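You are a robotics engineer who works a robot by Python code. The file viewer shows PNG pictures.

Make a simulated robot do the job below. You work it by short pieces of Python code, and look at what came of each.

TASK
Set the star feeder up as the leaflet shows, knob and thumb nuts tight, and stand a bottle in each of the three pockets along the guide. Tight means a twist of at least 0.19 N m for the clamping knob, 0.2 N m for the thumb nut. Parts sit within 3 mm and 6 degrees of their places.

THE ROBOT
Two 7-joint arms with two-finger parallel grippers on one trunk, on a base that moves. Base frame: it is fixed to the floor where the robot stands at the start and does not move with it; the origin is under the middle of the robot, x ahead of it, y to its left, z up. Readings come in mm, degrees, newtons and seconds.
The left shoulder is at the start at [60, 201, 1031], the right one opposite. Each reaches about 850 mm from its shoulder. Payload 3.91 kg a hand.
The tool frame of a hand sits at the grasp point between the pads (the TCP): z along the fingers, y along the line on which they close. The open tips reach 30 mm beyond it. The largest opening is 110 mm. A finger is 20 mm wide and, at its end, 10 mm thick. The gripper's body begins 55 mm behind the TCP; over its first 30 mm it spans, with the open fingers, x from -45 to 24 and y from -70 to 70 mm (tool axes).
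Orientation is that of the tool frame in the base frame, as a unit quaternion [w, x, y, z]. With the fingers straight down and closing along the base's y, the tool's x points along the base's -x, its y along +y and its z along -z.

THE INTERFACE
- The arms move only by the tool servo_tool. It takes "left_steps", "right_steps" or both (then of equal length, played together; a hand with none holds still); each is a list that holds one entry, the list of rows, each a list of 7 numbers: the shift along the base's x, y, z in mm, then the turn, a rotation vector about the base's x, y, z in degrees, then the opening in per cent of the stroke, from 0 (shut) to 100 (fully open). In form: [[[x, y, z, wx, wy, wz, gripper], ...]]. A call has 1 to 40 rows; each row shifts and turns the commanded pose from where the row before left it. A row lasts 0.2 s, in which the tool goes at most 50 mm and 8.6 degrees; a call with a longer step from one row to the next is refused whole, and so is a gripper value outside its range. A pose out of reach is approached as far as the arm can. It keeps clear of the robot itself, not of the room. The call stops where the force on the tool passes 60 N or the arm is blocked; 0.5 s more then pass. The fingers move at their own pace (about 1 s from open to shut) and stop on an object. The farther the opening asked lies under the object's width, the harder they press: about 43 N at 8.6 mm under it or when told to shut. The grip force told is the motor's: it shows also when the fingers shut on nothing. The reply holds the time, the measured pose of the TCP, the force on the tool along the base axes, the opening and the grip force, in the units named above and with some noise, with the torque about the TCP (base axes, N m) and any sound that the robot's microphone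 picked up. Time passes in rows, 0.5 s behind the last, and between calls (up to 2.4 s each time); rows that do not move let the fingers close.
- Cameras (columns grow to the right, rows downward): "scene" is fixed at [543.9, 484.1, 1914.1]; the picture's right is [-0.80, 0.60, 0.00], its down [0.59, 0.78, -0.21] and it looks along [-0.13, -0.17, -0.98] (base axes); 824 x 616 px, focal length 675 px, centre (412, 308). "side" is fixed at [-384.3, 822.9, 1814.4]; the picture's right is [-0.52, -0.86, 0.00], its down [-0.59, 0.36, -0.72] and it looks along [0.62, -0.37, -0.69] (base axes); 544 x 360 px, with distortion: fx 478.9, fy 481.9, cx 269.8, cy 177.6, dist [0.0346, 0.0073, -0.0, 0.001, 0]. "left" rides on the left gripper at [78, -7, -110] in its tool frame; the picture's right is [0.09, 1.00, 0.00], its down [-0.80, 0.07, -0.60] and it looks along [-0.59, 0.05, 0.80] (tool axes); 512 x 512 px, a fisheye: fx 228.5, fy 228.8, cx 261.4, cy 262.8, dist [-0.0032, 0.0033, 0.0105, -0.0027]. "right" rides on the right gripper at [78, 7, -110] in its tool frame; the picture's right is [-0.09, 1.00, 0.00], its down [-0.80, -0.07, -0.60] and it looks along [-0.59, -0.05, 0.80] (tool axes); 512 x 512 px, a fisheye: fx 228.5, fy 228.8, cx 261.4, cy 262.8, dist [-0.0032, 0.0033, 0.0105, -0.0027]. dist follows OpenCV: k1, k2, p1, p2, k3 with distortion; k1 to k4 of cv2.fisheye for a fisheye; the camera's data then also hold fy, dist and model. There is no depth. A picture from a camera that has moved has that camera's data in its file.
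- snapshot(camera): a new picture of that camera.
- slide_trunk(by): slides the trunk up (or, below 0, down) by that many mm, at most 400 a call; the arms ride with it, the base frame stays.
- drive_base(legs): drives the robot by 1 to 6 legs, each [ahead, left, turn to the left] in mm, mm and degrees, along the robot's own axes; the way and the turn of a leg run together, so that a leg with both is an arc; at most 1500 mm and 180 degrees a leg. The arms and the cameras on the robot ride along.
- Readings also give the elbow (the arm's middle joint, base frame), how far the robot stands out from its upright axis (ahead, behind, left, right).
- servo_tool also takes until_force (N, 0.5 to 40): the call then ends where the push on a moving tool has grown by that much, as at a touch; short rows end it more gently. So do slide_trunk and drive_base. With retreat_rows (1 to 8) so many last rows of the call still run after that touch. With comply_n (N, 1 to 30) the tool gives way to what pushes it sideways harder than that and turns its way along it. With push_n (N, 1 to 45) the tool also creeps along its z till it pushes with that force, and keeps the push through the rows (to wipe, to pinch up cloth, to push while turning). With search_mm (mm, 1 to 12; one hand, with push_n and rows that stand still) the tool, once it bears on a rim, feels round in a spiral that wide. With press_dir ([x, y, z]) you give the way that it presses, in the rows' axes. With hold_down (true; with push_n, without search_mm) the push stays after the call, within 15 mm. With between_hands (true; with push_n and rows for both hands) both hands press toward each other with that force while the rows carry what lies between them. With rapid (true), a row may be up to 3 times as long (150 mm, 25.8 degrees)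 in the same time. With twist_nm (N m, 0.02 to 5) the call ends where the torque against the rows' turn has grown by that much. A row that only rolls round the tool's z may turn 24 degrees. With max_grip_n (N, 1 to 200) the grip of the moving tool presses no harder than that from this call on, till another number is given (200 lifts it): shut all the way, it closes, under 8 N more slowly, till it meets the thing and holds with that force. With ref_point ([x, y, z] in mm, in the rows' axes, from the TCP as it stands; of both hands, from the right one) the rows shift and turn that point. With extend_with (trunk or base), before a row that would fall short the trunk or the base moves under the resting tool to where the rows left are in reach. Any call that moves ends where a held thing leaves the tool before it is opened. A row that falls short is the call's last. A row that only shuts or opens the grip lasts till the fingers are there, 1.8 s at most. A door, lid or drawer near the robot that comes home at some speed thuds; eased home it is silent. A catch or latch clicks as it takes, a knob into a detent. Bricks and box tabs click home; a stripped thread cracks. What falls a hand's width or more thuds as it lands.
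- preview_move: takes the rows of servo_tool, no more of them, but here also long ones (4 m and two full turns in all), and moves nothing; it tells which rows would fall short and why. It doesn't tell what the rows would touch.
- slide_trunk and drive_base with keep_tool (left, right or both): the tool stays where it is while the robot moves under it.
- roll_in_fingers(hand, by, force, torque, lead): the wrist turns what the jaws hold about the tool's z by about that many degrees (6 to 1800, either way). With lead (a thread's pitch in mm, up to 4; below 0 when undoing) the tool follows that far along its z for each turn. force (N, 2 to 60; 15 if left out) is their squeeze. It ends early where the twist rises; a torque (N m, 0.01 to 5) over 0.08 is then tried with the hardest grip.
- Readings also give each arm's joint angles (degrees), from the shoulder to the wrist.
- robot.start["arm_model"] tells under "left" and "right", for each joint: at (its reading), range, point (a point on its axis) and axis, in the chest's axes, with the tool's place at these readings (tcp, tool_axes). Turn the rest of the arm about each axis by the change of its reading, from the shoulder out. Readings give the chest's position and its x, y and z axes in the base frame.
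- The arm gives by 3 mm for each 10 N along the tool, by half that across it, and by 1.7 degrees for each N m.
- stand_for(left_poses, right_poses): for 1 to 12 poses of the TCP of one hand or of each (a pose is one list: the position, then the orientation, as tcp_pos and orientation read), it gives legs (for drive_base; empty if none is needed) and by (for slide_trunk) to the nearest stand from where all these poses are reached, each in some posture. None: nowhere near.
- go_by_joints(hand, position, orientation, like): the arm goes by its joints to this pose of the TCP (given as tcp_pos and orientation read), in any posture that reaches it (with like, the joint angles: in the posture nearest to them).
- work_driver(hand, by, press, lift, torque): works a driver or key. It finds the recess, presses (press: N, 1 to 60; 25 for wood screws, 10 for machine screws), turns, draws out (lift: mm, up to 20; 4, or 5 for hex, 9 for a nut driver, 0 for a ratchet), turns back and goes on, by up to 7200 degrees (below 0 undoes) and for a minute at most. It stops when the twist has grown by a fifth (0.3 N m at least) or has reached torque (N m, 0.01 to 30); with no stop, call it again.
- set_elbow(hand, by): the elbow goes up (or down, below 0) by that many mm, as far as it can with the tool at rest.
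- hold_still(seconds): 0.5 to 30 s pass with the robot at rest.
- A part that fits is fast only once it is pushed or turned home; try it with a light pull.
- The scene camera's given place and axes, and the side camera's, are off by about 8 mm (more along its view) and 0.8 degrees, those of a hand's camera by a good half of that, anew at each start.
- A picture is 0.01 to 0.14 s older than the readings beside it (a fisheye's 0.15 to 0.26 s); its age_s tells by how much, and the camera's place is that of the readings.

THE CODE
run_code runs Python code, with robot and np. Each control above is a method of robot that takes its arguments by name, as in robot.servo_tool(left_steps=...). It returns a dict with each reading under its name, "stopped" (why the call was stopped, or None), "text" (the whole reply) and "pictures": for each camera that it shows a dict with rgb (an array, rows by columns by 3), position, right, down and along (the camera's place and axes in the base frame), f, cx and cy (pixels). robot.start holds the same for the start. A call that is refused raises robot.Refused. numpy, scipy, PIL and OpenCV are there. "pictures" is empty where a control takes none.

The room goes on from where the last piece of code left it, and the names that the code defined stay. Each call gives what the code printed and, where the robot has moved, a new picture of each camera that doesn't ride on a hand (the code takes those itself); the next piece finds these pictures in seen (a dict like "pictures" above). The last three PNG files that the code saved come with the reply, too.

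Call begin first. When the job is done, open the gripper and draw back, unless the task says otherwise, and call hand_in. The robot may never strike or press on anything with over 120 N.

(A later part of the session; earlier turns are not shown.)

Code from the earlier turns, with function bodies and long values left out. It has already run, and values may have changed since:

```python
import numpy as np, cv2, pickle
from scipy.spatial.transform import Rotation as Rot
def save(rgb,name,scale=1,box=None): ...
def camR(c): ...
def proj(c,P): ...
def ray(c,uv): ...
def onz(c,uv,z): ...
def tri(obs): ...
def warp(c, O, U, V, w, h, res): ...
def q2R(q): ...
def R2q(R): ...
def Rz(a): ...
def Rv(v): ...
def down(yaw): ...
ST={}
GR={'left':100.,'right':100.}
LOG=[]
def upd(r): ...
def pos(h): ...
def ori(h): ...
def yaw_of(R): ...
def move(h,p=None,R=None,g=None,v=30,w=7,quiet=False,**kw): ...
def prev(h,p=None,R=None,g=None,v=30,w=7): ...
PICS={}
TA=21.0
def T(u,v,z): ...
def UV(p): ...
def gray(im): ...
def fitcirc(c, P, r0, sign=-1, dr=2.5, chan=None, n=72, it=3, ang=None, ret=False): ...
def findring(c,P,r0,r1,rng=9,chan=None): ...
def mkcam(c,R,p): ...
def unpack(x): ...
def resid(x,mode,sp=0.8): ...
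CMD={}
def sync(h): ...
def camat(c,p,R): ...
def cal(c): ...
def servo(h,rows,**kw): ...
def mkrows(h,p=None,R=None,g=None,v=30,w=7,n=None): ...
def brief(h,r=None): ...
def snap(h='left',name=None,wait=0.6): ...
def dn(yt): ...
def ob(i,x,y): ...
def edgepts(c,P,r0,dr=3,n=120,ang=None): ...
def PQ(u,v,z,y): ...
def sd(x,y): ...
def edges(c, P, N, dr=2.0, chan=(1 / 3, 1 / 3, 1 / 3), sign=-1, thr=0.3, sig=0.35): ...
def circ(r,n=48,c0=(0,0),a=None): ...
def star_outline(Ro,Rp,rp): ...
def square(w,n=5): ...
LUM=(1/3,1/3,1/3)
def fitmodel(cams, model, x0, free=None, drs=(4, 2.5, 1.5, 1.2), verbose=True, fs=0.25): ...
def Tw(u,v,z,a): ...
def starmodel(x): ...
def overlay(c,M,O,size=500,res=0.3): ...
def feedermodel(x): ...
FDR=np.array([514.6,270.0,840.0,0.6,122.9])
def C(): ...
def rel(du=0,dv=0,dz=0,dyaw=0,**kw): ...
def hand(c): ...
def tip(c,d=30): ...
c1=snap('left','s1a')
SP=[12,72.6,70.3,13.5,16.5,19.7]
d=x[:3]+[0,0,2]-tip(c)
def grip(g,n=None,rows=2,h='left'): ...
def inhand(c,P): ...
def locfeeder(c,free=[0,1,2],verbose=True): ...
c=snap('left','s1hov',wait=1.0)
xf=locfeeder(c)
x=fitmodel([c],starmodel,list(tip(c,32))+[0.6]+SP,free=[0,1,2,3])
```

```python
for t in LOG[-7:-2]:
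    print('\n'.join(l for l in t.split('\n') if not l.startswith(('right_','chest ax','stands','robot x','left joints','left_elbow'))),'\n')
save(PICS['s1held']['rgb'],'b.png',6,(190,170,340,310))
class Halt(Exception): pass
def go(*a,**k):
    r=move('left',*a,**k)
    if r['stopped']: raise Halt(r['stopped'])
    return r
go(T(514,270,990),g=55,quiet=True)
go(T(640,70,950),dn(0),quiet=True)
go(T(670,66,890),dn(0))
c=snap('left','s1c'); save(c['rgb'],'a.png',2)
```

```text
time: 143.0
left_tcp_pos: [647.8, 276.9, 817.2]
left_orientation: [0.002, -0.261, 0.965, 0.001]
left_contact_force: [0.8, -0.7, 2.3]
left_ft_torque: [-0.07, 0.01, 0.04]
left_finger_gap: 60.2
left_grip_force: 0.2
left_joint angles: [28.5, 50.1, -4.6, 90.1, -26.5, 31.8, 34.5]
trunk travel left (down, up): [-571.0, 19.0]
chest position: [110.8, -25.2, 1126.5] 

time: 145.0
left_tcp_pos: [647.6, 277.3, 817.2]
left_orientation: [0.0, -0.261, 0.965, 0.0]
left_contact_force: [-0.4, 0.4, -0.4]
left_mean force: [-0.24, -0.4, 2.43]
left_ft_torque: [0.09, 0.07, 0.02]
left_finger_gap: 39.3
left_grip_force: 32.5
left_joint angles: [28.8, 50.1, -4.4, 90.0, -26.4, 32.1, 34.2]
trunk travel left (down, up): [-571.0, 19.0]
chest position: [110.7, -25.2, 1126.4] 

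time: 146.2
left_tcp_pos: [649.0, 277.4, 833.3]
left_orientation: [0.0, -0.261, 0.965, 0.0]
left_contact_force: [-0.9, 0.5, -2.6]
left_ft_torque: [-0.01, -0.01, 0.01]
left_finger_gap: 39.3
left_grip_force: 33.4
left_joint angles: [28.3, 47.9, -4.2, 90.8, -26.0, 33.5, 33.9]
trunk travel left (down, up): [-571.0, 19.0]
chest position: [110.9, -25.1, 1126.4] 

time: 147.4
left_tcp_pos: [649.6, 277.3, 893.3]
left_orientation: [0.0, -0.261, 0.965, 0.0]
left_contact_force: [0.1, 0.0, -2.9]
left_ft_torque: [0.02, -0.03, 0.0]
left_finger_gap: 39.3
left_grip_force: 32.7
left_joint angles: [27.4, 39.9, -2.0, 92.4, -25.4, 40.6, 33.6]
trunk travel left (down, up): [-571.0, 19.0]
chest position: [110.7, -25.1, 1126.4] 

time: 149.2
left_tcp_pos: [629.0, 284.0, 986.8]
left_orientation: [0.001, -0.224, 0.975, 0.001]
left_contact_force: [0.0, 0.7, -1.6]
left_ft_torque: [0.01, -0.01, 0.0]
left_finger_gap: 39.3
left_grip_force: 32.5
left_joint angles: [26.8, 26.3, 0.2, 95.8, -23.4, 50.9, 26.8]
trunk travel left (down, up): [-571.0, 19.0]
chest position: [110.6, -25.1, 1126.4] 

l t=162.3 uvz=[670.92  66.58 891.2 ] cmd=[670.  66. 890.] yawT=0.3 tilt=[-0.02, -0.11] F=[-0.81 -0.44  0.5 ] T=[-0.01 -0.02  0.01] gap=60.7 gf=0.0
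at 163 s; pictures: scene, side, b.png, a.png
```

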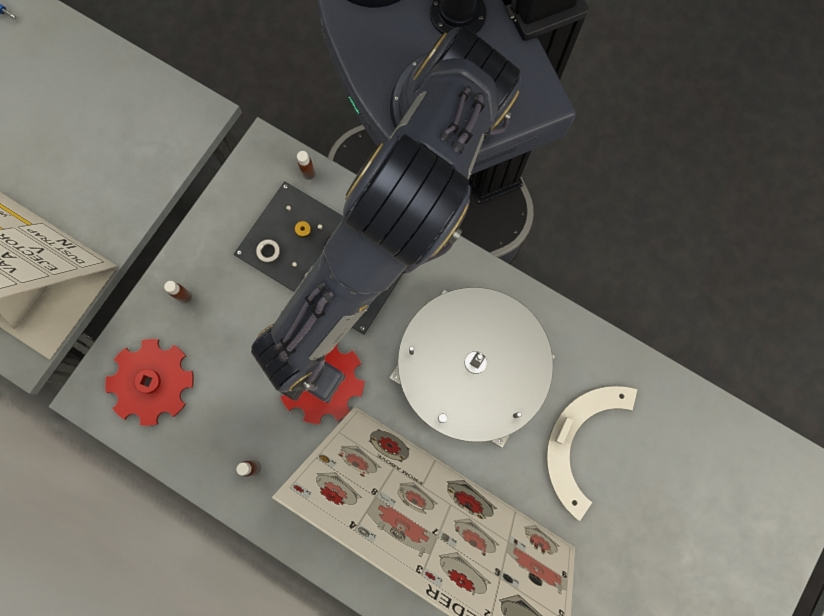

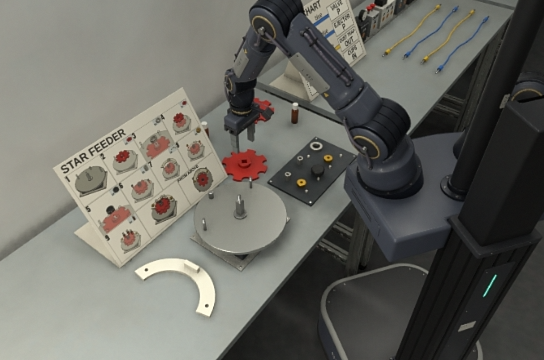

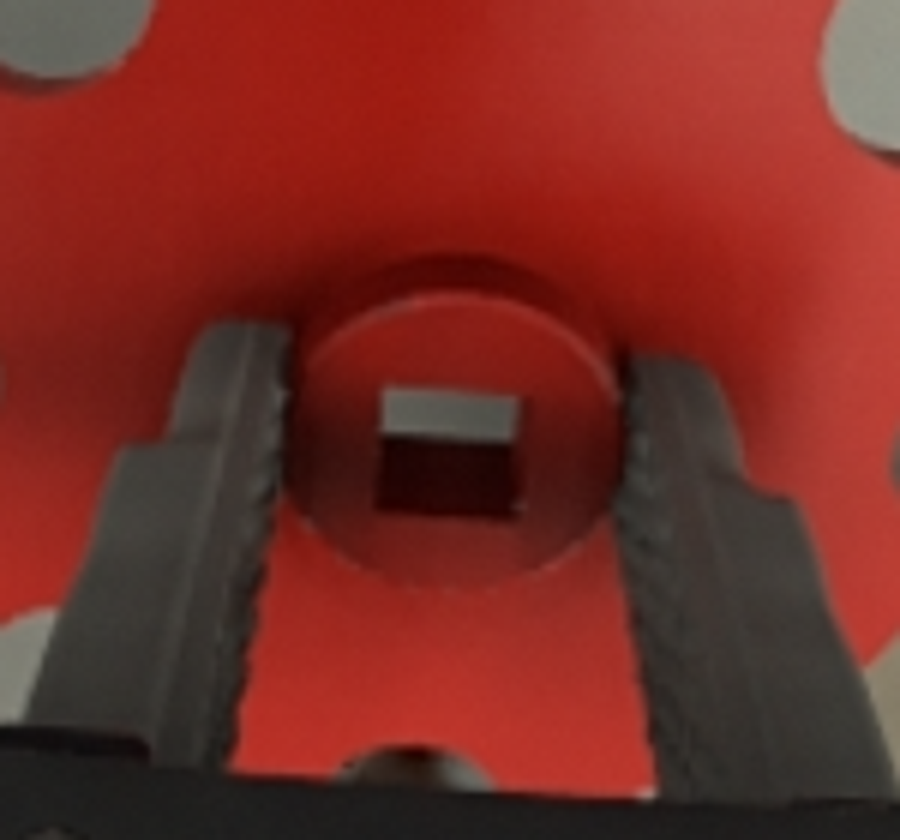

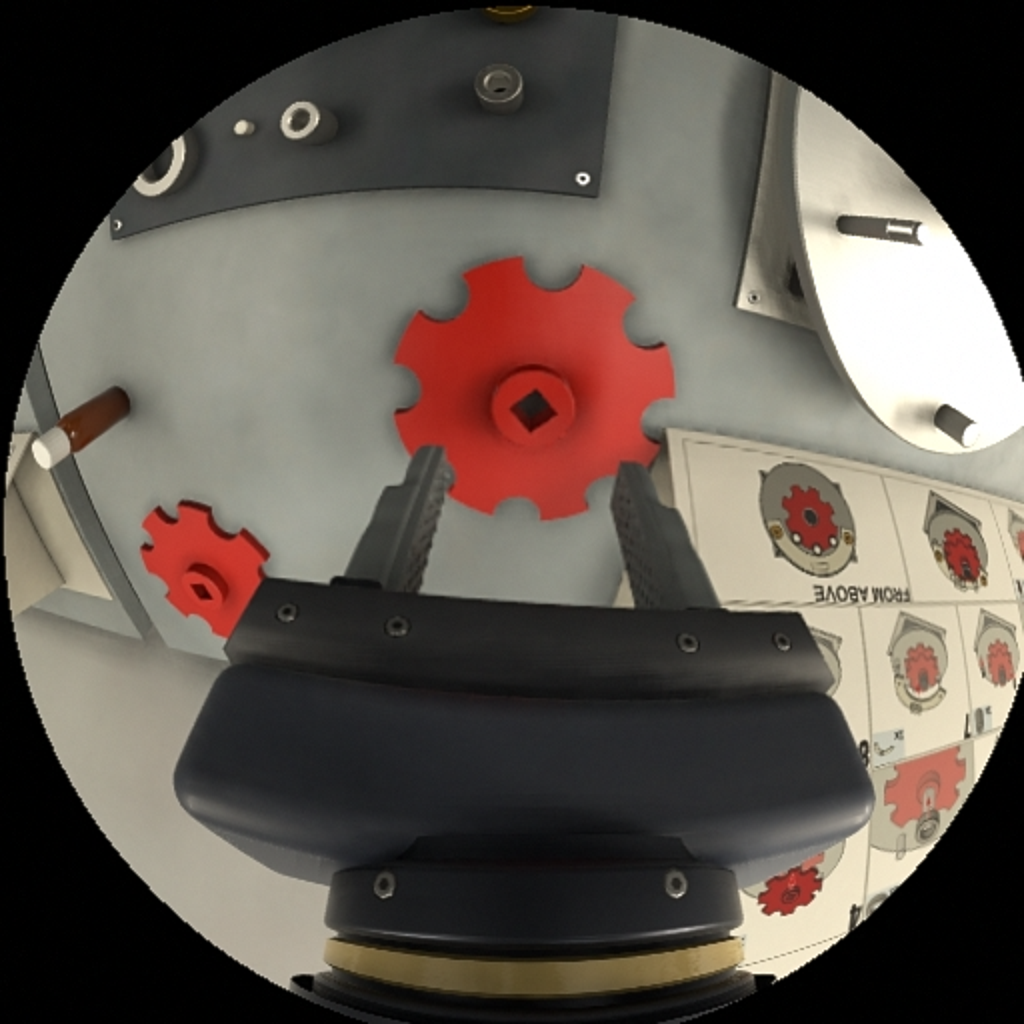

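```python
for t in LOG:
    if 'left the tool' in t: print(t)
SP=[11.9,71.35,69.1,13.3,16.3,20.0]
x=fitmodel([c],starmodel,[672,66,788,-3+45]+SP,free=[0,1,2,3],drs=(6,5,4,2.5,1.5)); print(hand(c))
go(T(680,60,890),dn(-70),w=8)
c2=snap('left','s1d'); x2=fitmodel([c2],starmodel,x,free=[0,1,2,3]); print(hand(c2))
save(np.hstack([overlay(c,starmodel(x),T(*x[:3]),750),overlay(c2,starmodel(x2),T(*x2[:3]),750)]),'a.png')
```

```text
time: 150.2
left_tcp_pos: [591.2, 307.0, 985.7]
left_orientation: [0.0, -0.22, 0.976, 0.002]
left_contact_force: [-0.1, -0.8, -0.6]
left_ft_torque: [0.02, 0.0, -0.01]
left_finger_gap: 15.3
left_grip_force: 0.2
left_joint angles: [30.2, 21.9, -1.0, 101.9, -23.1, 48.0, 22.3]
left_elbow: [358.8, 289.0, 1399.4]
right_tcp_pos: [255.9, -399.2, 1191.4]
right_orientation: [-0.001, 0.117, 0.993, 0.002]
right_contact_force: [-0.5, -0.6, -0.5]
right_ft_torque: [-0.02, 0.01, -0.02]
right_finger_gap: 110.3
right_grip_force: 0.1
right_joint angles: [-39.8, -30.4, -27.6, 116.3, -32.8, 96.3, 13.8]
right_elbow: [-56.7, -401.2, 1363.6]
left joints allow a turn about the tool's z of: [210.0, -220.0]
trunk travel left (down, up): [-571.0, 19.0]
robot x, y, heading: [105.2, -25.5, -13.8]
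stands out: [445.0, 287.0, 495.0, 479.0]
chest position: [110.7, -25.2, 1126.4]
chest axes: [[0.9716, -0.2365, -0.001], [0.2365, 0.9716, -0.0001], [0.001, -0.0002, 1.0]]
heard: thud
stopped in row 4 (left hand): the held thing left the tool; the commanded pose is now the measured one
fit [668.61  66.19 789.09  43.35  11.9   71.35  69.1   13.3   16.3   20.  ] n 123 med 0.08
(array([670.98,  64.88, 889.97]), 0.36, array([ 0.04, -0.12]))
l t=165.1 uvz=[683.66  60.41 890.8 ] cmd=[680.  60. 890.] yawT=-70.0 tilt=[-0.25, -0.24] F=[ 0.4   0.49 -0.1 ] T=[-0.02  0.01  0.02] gap=60.7 gf=0.1
fit [670.31  66.96 789.22  43.45  11.9   71.35  69.1   13.3   16.3   20.  ] n 128 med 0.1
(array([682.68,  60.35, 890.97]), -69.84, array([-0.25, -0.23]))
at 166 s; pictures: scene, side, a.png
```

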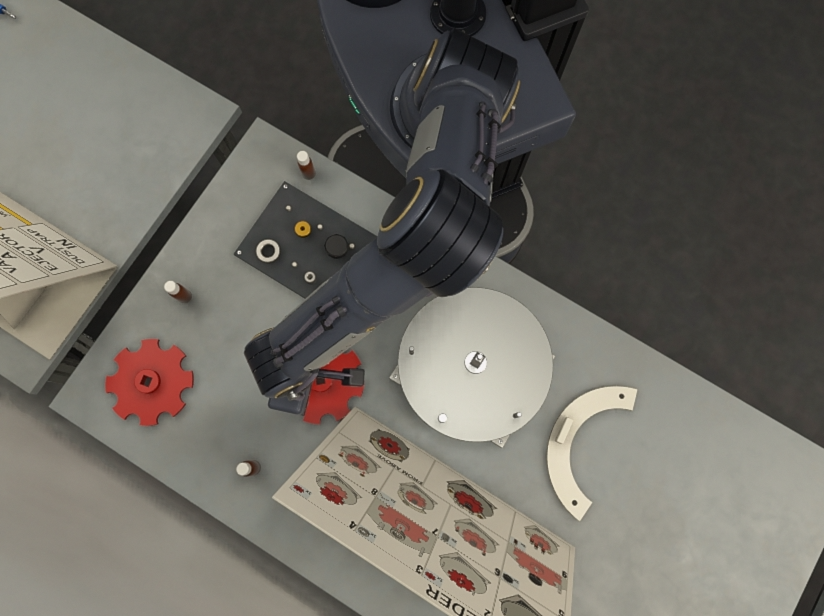

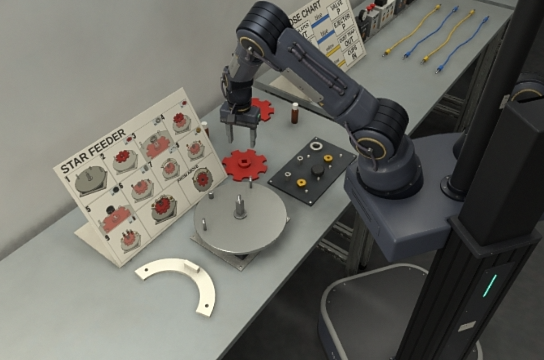

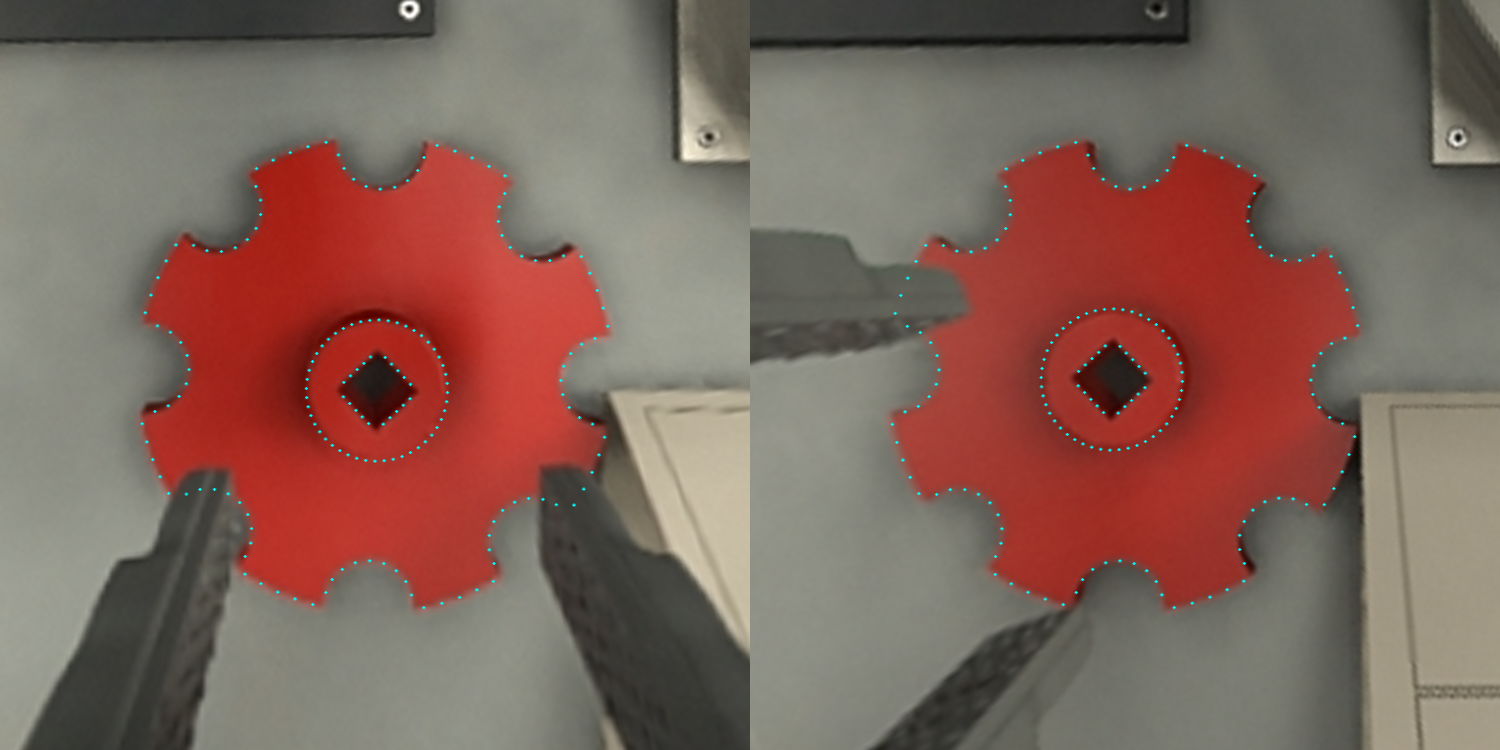

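```python
src7=r'''
class Halt(Exception): pass
def C(): return UV(CMD['left'][0])
def sm(p=None,R=None,g=None,v=25,w=7,quiet=True,h='left',ok=False,**kw):
    dp=np.zeros(3) if p is None else np.asarray(p,float)-CMD[h][0]
    rv=np.zeros(3) if R is None else Rot.from_matrix(R@CMD[h][1].T).as_rotvec(degrees=True)
    need=max(np.linalg.norm(dp)/v,np.linalg.norm(rv)/w,1e-6)
    n=1
    while True:
        k=np.arange(n); wt=np.minimum(np.minimum(k+1,n-k)/4,1.0)
        if wt.sum()>=need: break
        n+=1
    wt/=wt.sum(); g=GR[h] if g is None else g
    rows=[list(dp*a)+list(rv*a)+[g] for a in wt]
    while rows:
        r=servo(h,rows[:40],**kw); rows=rows[40:]
        if r['stopped']: break
    if not quiet or r['stopped'] or 'heard' in r['text']: brief(h,r)
    if r['stopped'] and not ok: raise Halt(r['stopped'])
    return r
def srel(du=0,dv=0,dz=0,dyaw=0,**kw): return sm(CMD['left'][0]+T(du,dv,dz),Rz(dyaw)@CMD['left'][1],**kw)
def touch(dz,f=4,v=2,du=0,dv=0,**kw):
    r=move('left',CMD['left'][0]+T(du,dv,dz),v=v,until_force=f,quiet=True,**kw)
    if not r['stopped']: brief('left',r)
    elif 'left the tool' in r['stopped']: raise Halt(r['stopped'])
    return r
def force(s=1.0):
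    r=upd(robot.hold_still(seconds=s)); F=np.array(r.get('left_mean force',r['left_contact_force'])); print('  mean F',UV(F),'T',UV(np.array(r['left_ft_torque'])),'z',pos('left')[2],'gap',r['left_finger_gap']); return UV(F)
def hand(c): 
    R=c['hR']; return UV(c['hp']),round(yaw_of(R)-TA,2),np.degrees(UV(R[:,2])[:2])
def tip(c,d=30): return UV(c['hp']+c['hR']@[0,0,d])
def inhand(c,P): return c['hR'].T@(T(*P)-c['hp'])
def brief(h,r=None):
    R=ori(h)
    s=f"{h[0]} t={ST['time']} uvz={UV(pos(h))} cmd={UV(CMD[h][0])} yawT={yaw_of(R)-TA:.1f} tilt={np.round(np.degrees(UV(R[:,2])[:2]),2).tolist()} F={UV(np.array(ST[h+'_contact_force']))} T={UV(np.array(ST[h+'_ft_torque']))} gap={ST[h+'_finger_gap']} gf={ST[h+'_grip_force']}"
    if r is not None:
        for l in r['text'].split('\n'):
            if not l.startswith(('time','left_','right_','left joints','right joints','trunk travel','robot x','stands out','chest')): s+=' | '+l[:260]
    print(s)
'''
open('h7.py','w').write(src7); exec(src7)
sm(T(669,66.5,880),dn(-1.6)); sm(T(669,66.5,832),v=12)
c=snap('left'); x=fitmodel([c],starmodel,x,free=[0,1,2,3]); print(hand(c),tip(c))
d=x[:3]-tip(c); print(d)
srel(d[0],d[1],0); touch(d[2]-2,f=2.5,v=1.5); srel(0,0,0.7); force()
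grip(0,200,rows=4); force()
srel(0,-6,3,v=2); srel(0,-30,3,v=8,quiet=False)
c=snap('left'); x=fitmodel([c],starmodel,list(tip(c,30))+[43.4]+SP,free=[0,1,2,3]); print(hand(c),inhand(c,x[:3]))
for k in range(2):
    srel(20,-40,0,v=20); srel(-20,40,0,v=20,quiet=False)
    c=snap('left'); x=fitmodel([c],starmodel,list(tip(c,30))+[43.4]+SP,free=[0,1,2,3]); print(hand(c),inhand(c,x[:3]))
force(2)
```

```text
fit [669.18  66.25 788.45  43.38  11.9   71.35  69.1   13.3   16.3   20.  ] n 110 med 0.08
(array([671.38,  65.66, 832.67]), -1.54, array([ 0.19, -0.23])) [671.47  65.54 802.67]
[ -2.3    0.71 -14.22]
l t=174.5 uvz=[668.66  66.27 817.9 ] cmd=[668.66  66.27 817.9 ] yawT=-1.7 tilt=[0.2, -0.16] F=[-0.12  0.26  0.6 ] T=[-0.03  0.03 -0.03] gap=60.7 gf=0.1 | stopped in row 11 (left hand): the force on the tool changed by as much as was asked; the commanded pose now lies on the row's line, as far along as the tool got
  mean F [0.13 0.14 0.09] T [-0.01  0.01 -0.01] z 817.7 gap 60.7
l t=177.5 uvz=[668.69  66.91 818.7 ] cmd=[668.66  66.27 818.6 ] yawT=-1.5 tilt=[0.09, -0.13] F=[0.36 0.93 2.  ] T=[-0.16 -0.02  0.03] gap=39.2 gf=42.2
  mean F [-0.13  0.14  2.29] T [-0.33 -0.01 -0.08] z 818.7 gap 39.2
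l t=182.2 uvz=[669.43  31.17 826.1 ] cmd=[668.66  30.27 824.6 ] yawT=-1.7 tilt=[-0.02, -0.11] F=[ 0.7   0.16 -2.1 ] T=[-0.02 -0.   -0.01] gap=39.2 gf=42.6
fit [670.36  31.22 794.82  43.26  11.9   71.35  69.1   13.3   16.3   20.  ] n 85 med 0.08
(array([669.26,  31.1 , 825.45]), -1.68, array([ 0.08, -0.13])) [-1.05  0.23 30.63]
l t=185.5 uvz=[670.1   29.84 822.9 ] cmd=[668.66  30.27 824.6 ] yawT=-1.5 tilt=[0.09, -0.13] F=[ 0.07  0.19 -2.1 ] T=[ 0.01 -0.04 -0.01] gap=39.2 gf=43.2
fit [670.5   29.03 792.67  43.39  11.9   71.35  69.1   13.3   16.3   20.  ] n 84 med 0.06
(array([669.43,  28.92, 823.34]), -1.55, array([-0.01, -0.15])) [-1.07  0.22 30.66]
l t=188.8 uvz=[669.03  30.68 825.3 ] cmd=[668.66  30.27 824.6 ] yawT=-1.5 tilt=[-0.02, -0.11] F=[ 0.38 -0.68 -1.6 ] T=[ 0.02 -0.01  0.  ] gap=39.2 gf=43.1
fit [670.26  30.42 794.67  43.36  11.9   71.35  69.1   13.3   16.3   20.  ] n 84 med 0.06
(array([669.2 ,  30.27, 825.32]), -1.56, array([-0.04, -0.1 ])) [-1.07  0.23 30.65]
  mean F [-0.16  0.21 -1.61] T [ 0.    0.   -0.01] z 825.1 gap 39.2
at 191 s; pictures: scene, side
```

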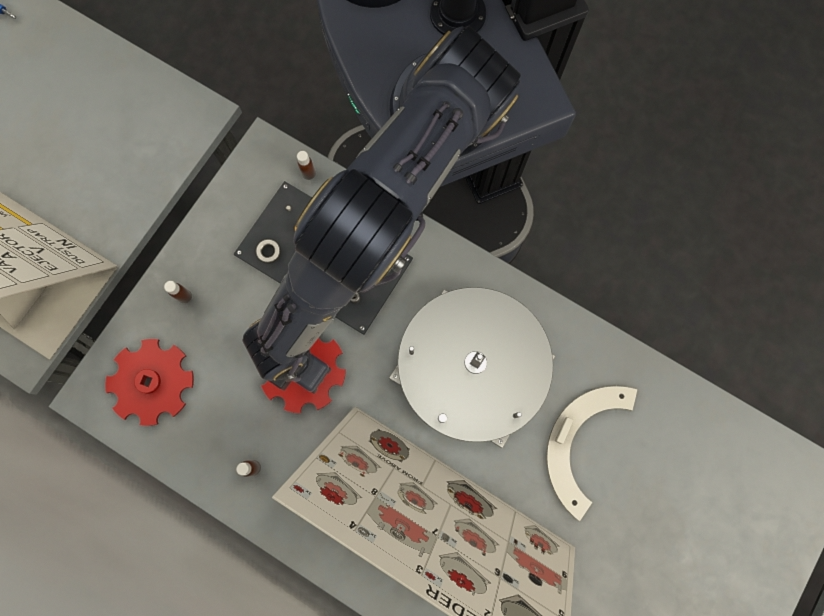

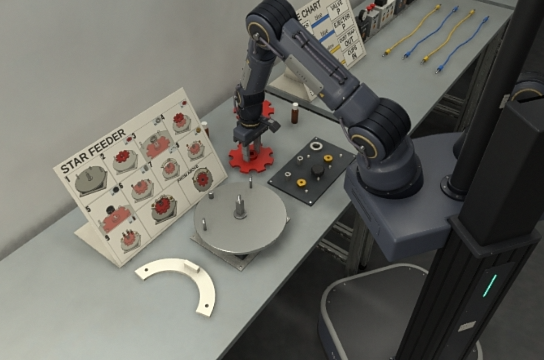

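```python
sm(T(650,30,860),dn(-20),v=12,w=4)
sm(T(620,60,962),dn(-44.35),v=14,w=4)
sm(T(514.6,270,962),v=14,quiet=False)
c=snap('left','s1hov',wait=1.0)
xf=locfeeder(c); x=fitmodel([c],starmodel,list(tip(c,30.6))+[0.6]+SP,free=[0,1,2,3]); print(hand(c),inhand(c,x[:3]),xf[:2]-x[:2])
save(np.hstack([overlay(c,feedermodel(xf),T(*xf[:3]),700,0.4),cv2.resize(c['rgb'],(700,700))]),'a.png')
```

```text
l t=200.8 uvz=[515.02 270.71 963.1 ] cmd=[514.6 270.  962. ] yawT=-44.2 tilt=[-0.25, 0.03] F=[-0.01  0.54 -1.5 ] T=[ 0.02  0.   -0.01] gap=39.2 gf=43.3
fit [514.96 270.09 839.62   0.6  122.9 ] n 67 med 0.16
fit [515.23 270.48 932.09   0.79  11.9   71.35  69.1   13.3   16.3   20.  ] n 91 med 0.08
(array([514.36, 271.14, 962.93]), -44.15, array([-0.23,  0.  ])) [-1.17  0.22 30.83] [-0.27 -0.4 ]
at 202 s; pictures: scene, side, a.png
```

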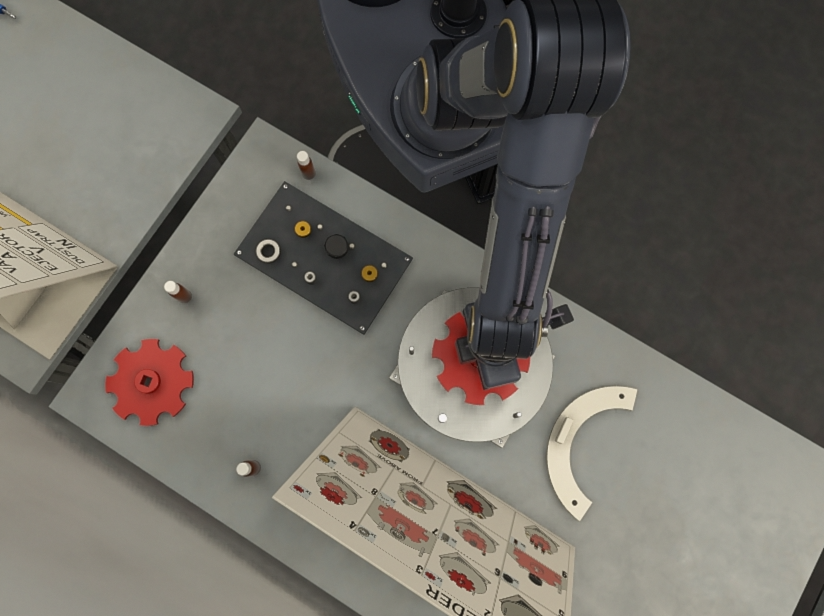

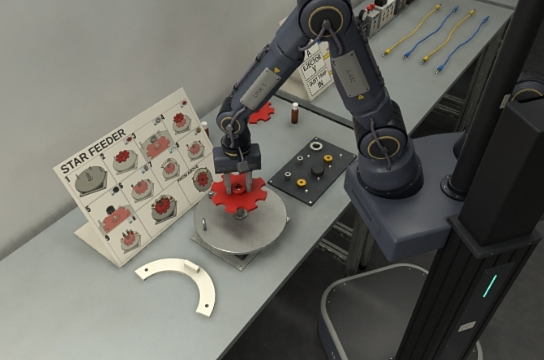

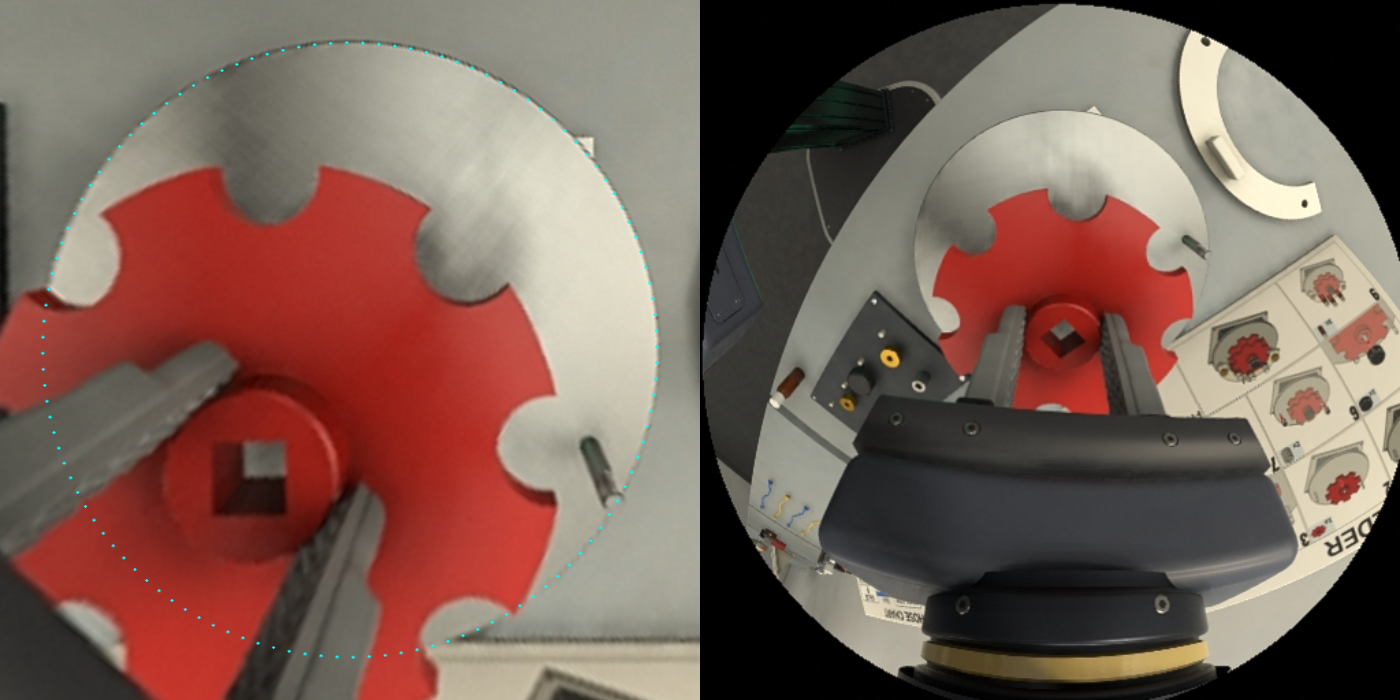

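```python
srel(-0.27,-0.4,0,-0.2); r=touch(-26,f=4,v=3)
c=snap('left'); xf=locfeeder(c); x=fitmodel([c],starmodel,list(tip(c,30.6))+[0.6]+SP,free=[0,1,2,3]); d=xf[:2]-x[:2]; print(hand(c),d)
if not r['stopped']:
    srel(d[0],d[1],0,0.6-x[3])
    r=touch(-20,f=6,v=1.5); force()
```

```text
l t=204.7 uvz=[514.96 269.99 938.8 ] cmd=[514.33 269.6  936.  ] yawT=-44.5 tilt=[-0.32, -0.07] F=[ 0.07  0.19 -2.  ] T=[0.   0.01 0.01] gap=39.2 gf=42.8
fit [514.43 269.87 841.05   0.6  122.9 ] n 70 med 0.14
fit [515.54 269.05 907.88   0.34  11.9   71.35  69.1   13.3   16.3   20.  ] n 92 med 0.07
(array([514.69, 269.72, 938.69]), -44.6, array([-0.23, -0.02])) [-1.11  0.82]
l t=208.9 uvz=[515.01 271.25 916.7 ] cmd=[513.22 270.42 916.  ] yawT=-44.1 tilt=[-0.29, 0.18] F=[-0.35  0.78 -0.9 ] T=[ 0.04  0.03 -0.01] gap=39.2 gf=42.9
  mean F [-0.53  1.47 -1.39] T [ 0.04  0.02 -0.02] z 916.7 gap 39.2
at 210 s; pictures: scene, side
```

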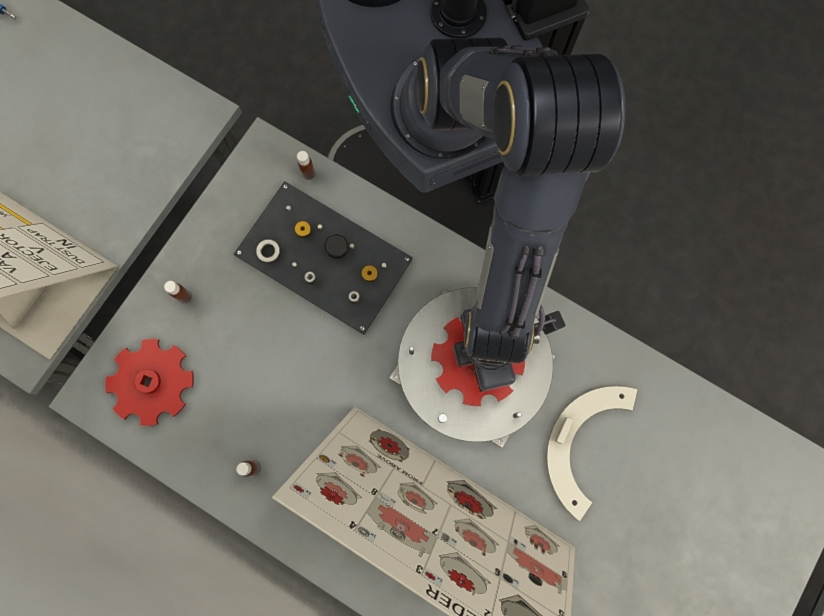

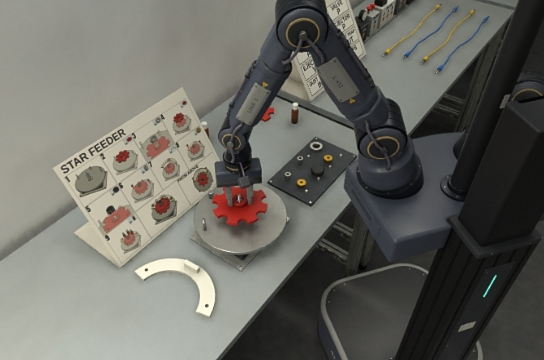

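```python
r=touch(-42,f=7,v=2); force()
c=snap('left'); xf=locfeeder(c); x=fitmodel([c],starmodel,list(tip(c,30.6))+[0.6]+SP,free=[0,1,2,3]); print(hand(c),x[:3]-xf[:3])
save(c['rgb'],'a.png',2)
```

```text
l t=214.3 uvz=[514.6  270.45 884.7 ] cmd=[514.6  270.45 884.7 ] yawT=-44.1 tilt=[-0.35, 0.09] F=[-1.88  0.4  -1.  ] T=[-0.04 -0.01 -0.06] gap=39.2 gf=43.1 | stopped in row 20 (left hand): the force on the tool changed by as much as was asked; the commanded pose now lies on the row's line, as far along as the tool got
  mean F [-1.61  0.45 -1.56] T [ 0.01  0.03 -0.05] z 884.8 gap 39.2
fit [515.32 269.98 839.01   0.6  122.9 ] n 61 med 0.14
fit [515.01 270.24 853.41   0.91  11.9   71.35  69.1   13.3   16.3   20.  ] n 78 med 0.06
(array([514.21, 270.83, 884.24]), -44.05, array([-0.29,  0.01])) [-0.31  0.26 14.4 ]
at 216 s; pictures: scene, side, a.png
```

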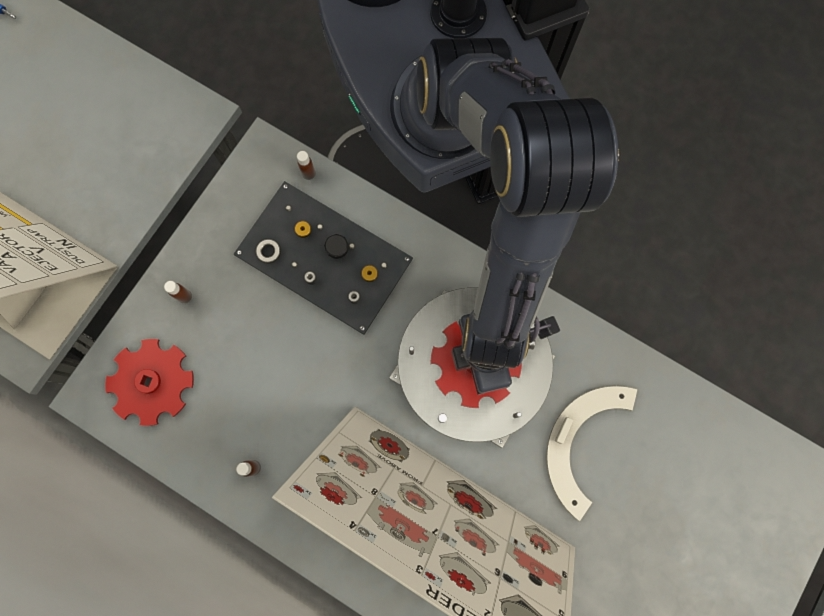

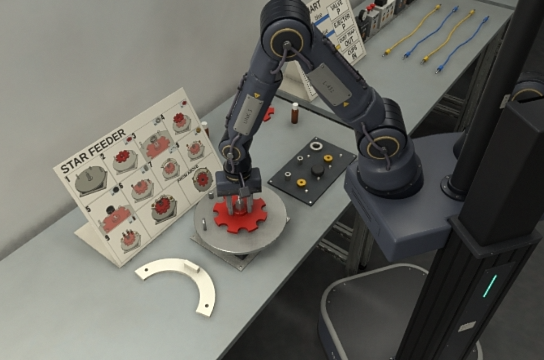

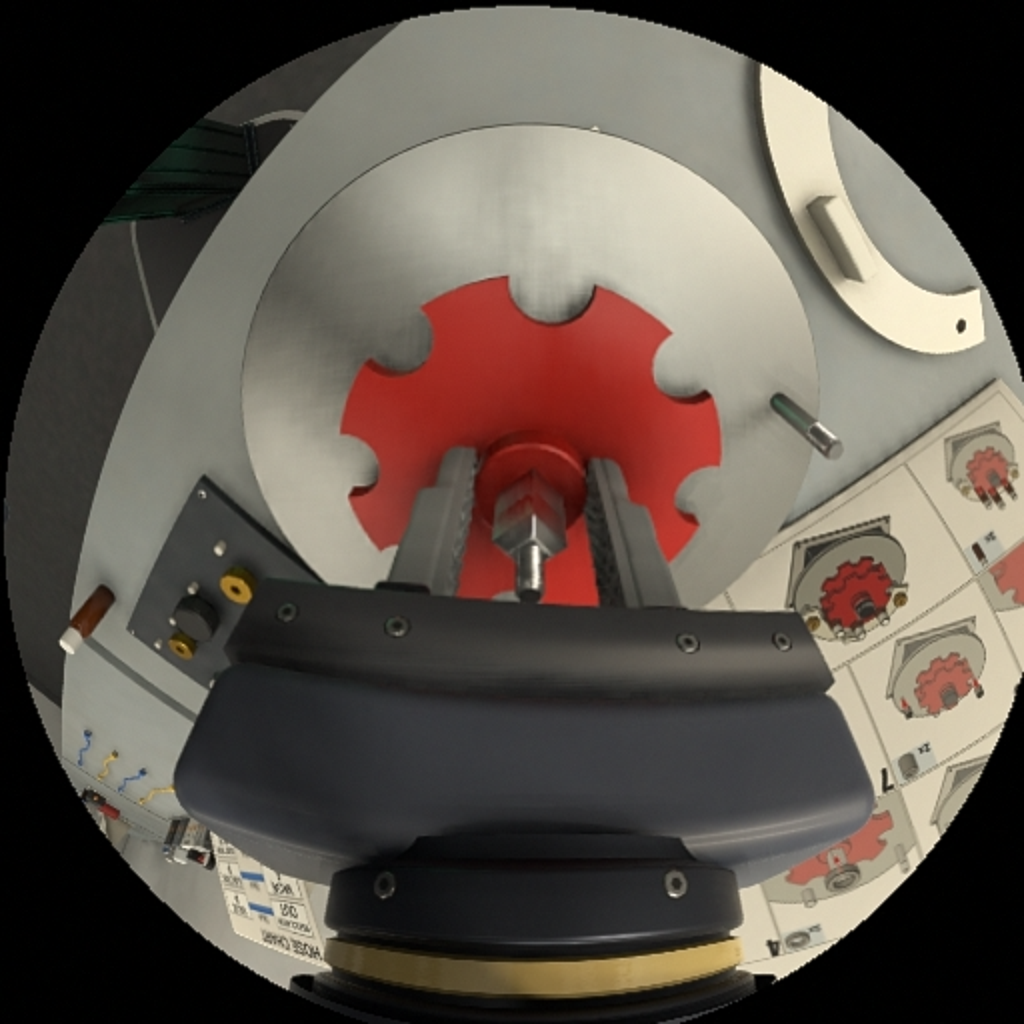

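```python
touch(-3,f=4,v=0.5)
grip(55,rows=3)
srel(0,0,70,v=15)
c=snap('left','s1done'); xf=locfeeder(c); x=fitmodel([c],starmodel,[514.6,270,853,0.6]+SP,free=[0,1,2,3]); print(x[:3]-xf[:3])
sm(T(520,100,965),dn(0))
sm(T(560,-110,900),dn(0))
c1=snap('left','r0')
sm(T(532,-131,870),dn(0))
c2=snap('left','r1'); print(ST['left_joint angles'])
def ringmodel(x):
    u,v,z,ro,ri=x; f=Tw(u,v,z,0)
    return [f(*circ(ro))+(LUM,-1,0),f(*circ(ri))+(LUM,1,0)]
for cs in ([c1],[c2]): xr=fitmodel(cs,ringmodel,[532,-131,800,19.5,12.5],free=[0,1,3,4])
xr=fitmodel([c1,c2,PICS['touch'],PICS['closed'],PICS['a0'],PICS['t4'],PICS['t7'],PICS['t2']],ringmodel,[532,-131,800,19.5,12.5])
print(hand(c2))
save(np.hstack([overlay(c2,ringmodel(xr),T(*xr[:3]),700,0.2),cv2.resize(c2['rgb'],(700,700))]),'a.png')
```

```text
l t=217.4 uvz=[514.36 270.11 884.7 ] cmd=[514.36 270.11 884.7 ] yawT=-44.1 tilt=[-0.19, 0.12] F=[ 0.54  1.4  -2.3 ] T=[ 0.03 -0.01 -0.01] gap=39.2 gf=43.3 | stopped in row 5 (left hand): the force on the tool changed by as much as was asked; the commanded pose now lies on the row's line, as far along as the tool got
l t=218.5 uvz=[513.23 270.22 885.7 ] cmd=[514.36 270.11 884.7 ] yawT=-44.1 tilt=[-0.19, 0.12] F=[-0.4  -0.49 -0.3 ] T=[ 0.   -0.02 -0.01] gap=60.1 gf=0.0
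fit [514.57 270.09 840.25   0.6  122.9 ] n 69 med 0.16
fit [514.   270.09 854.93   0.86  11.9   71.35  69.1   13.3   16.3   20.  ] n 109 med 0.1
[-0.57 -0.   14.68]
[1.9, 44.0, 0.1, 117.1, -49.7, 27.0, 79.2]
fit [ 533.33 -133.44  800.     19.49   12.34] n 96 med 0.14
fit [ 532.19 -131.65  800.     19.49   12.23] n 96 med 0.17
fit [ 533.58 -132.21  798.07   19.53   12.73] n 739 med 0.4
(array([ 529.96, -128.34,  869.65]), -0.03, array([0.14, 0.1 ]))
at 230 s; pictures: scene, side, a.png
```

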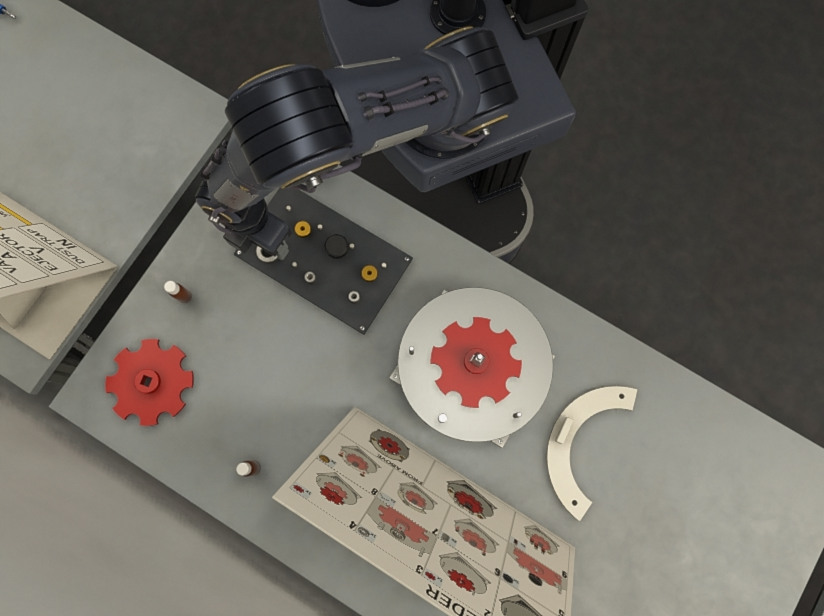

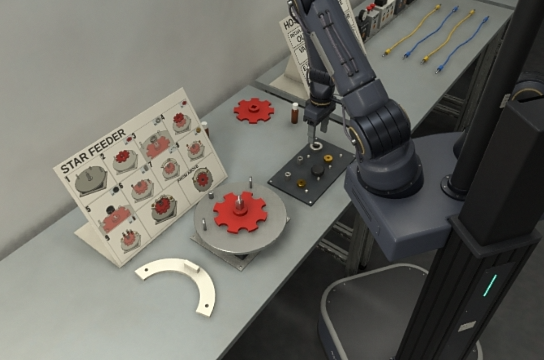

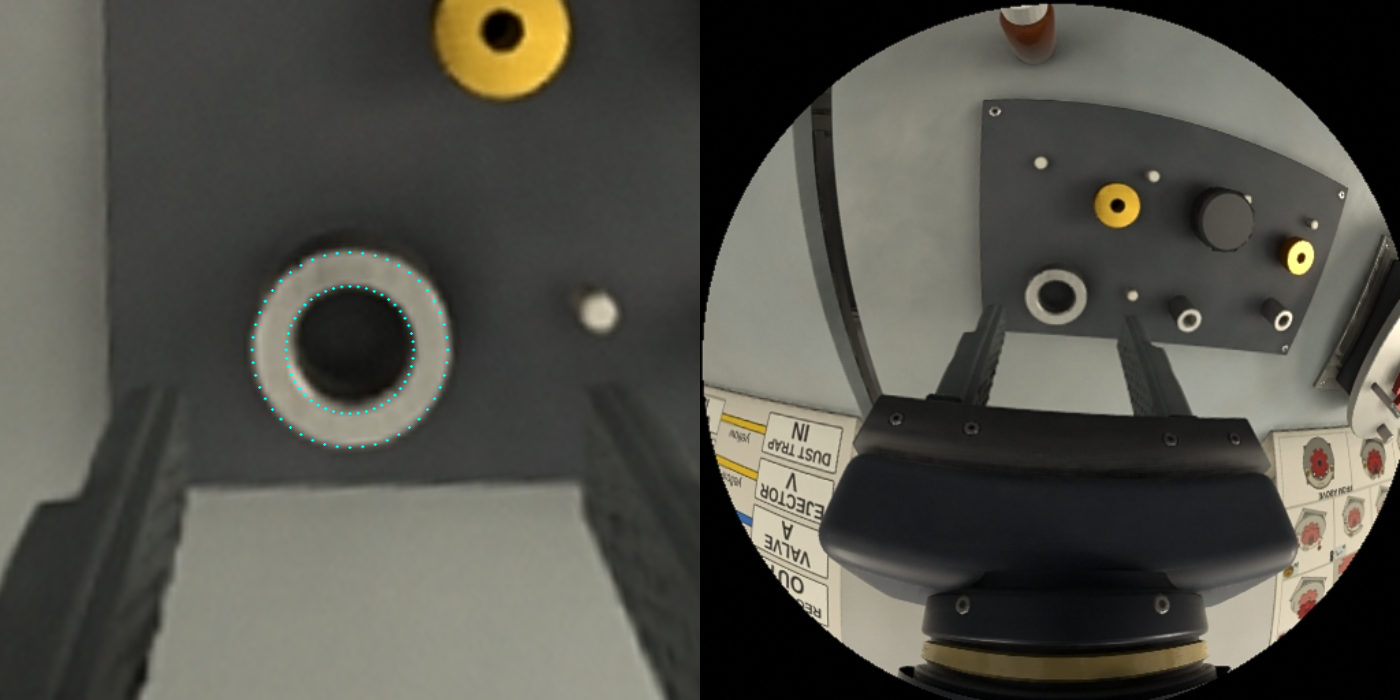

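```python
sm(T(534,-134,835),g=50,v=12)
c=snap('left'); xr=fitmodel([c],ringmodel,[533,-132,798,19.6,12.6],free=[0,1,3,4]); print(hand(c),tip(c))
d=xr[:3]-tip(c); srel(d[0],d[1],0)
touch(-24,f=2.5,v=1.5); srel(0,0,0.7)
c=snap('left'); xr=fitmodel([c],ringmodel,xr,free=[0,1,3,4]); print(hand(c),tip(c))
grip(0,rows=4); force()
srel(0,0,25,v=6); force()
c=snap('left','rheld'); xr=fitmodel([c],ringmodel,list(tip(c,19))+[19.6,12.6],free=[0,1,3,4]); print(hand(c),inhand(c,xr[:3]))
save(np.hstack([overlay(c,ringmodel(xr),T(*xr[:3]),700,0.1),cv2.resize(c['rgb'],(700,700))]),'a.png')
```

```text
fit [ 534.07 -133.33  798.     19.87   11.86] n 96 med 0.24
(array([ 534.5 , -133.22,  834.56]), -0.05, array([0.15, 0.18])) [ 534.58 -133.13  804.56]
l t=235.5 uvz=[ 534.15 -134.02  819.8 ] cmd=[ 534.15 -134.02  819.8 ] yawT=0.1 tilt=[0.15, 0.2] F=[-0.65  1.11 -0.3 ] T=[ 0.02 -0.02  0.01] gap=55.3 gf=0.1 | stopped in row 14 (left hand): the force on the tool changed by as much as was asked; the commanded pose now lies on the row's line, as far along as the tool got
fit [ 534.58 -132.88  798.     20.14   11.76] n 96 med 0.16
(array([ 533.39, -133.19,  819.54]), 0.04, array([0.12, 0.16])) [ 533.46 -133.1   789.54]
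l t=237.8 uvz=[ 533.96 -133.95  820.2 ] cmd=[ 534.15 -134.02  820.5 ] yawT=-0.2 tilt=[0.02, 0.11] F=[-1.46 -0.19  2.9 ] T=[-0.    0.04 -0.02] gap=38.7 gf=42.3
  mean F [ 0.39 -0.09  1.69] T [0.05 0.02 0.  ] z 820.2 gap 38.7
  mean F [-0.17 -0.08 -0.44] T [ 0.02 -0.01 -0.01] z 843.4 gap 38.7
fit [ 532.06 -132.43  824.56   19.96   12.58] n 66 med 0.23
(array([ 531.9 , -132.78,  843.56]), -0.13, array([ 0.17, -0.02])) [-0.11  0.35 19.  ]
at 242 s; pictures: scene, side, a.png
```

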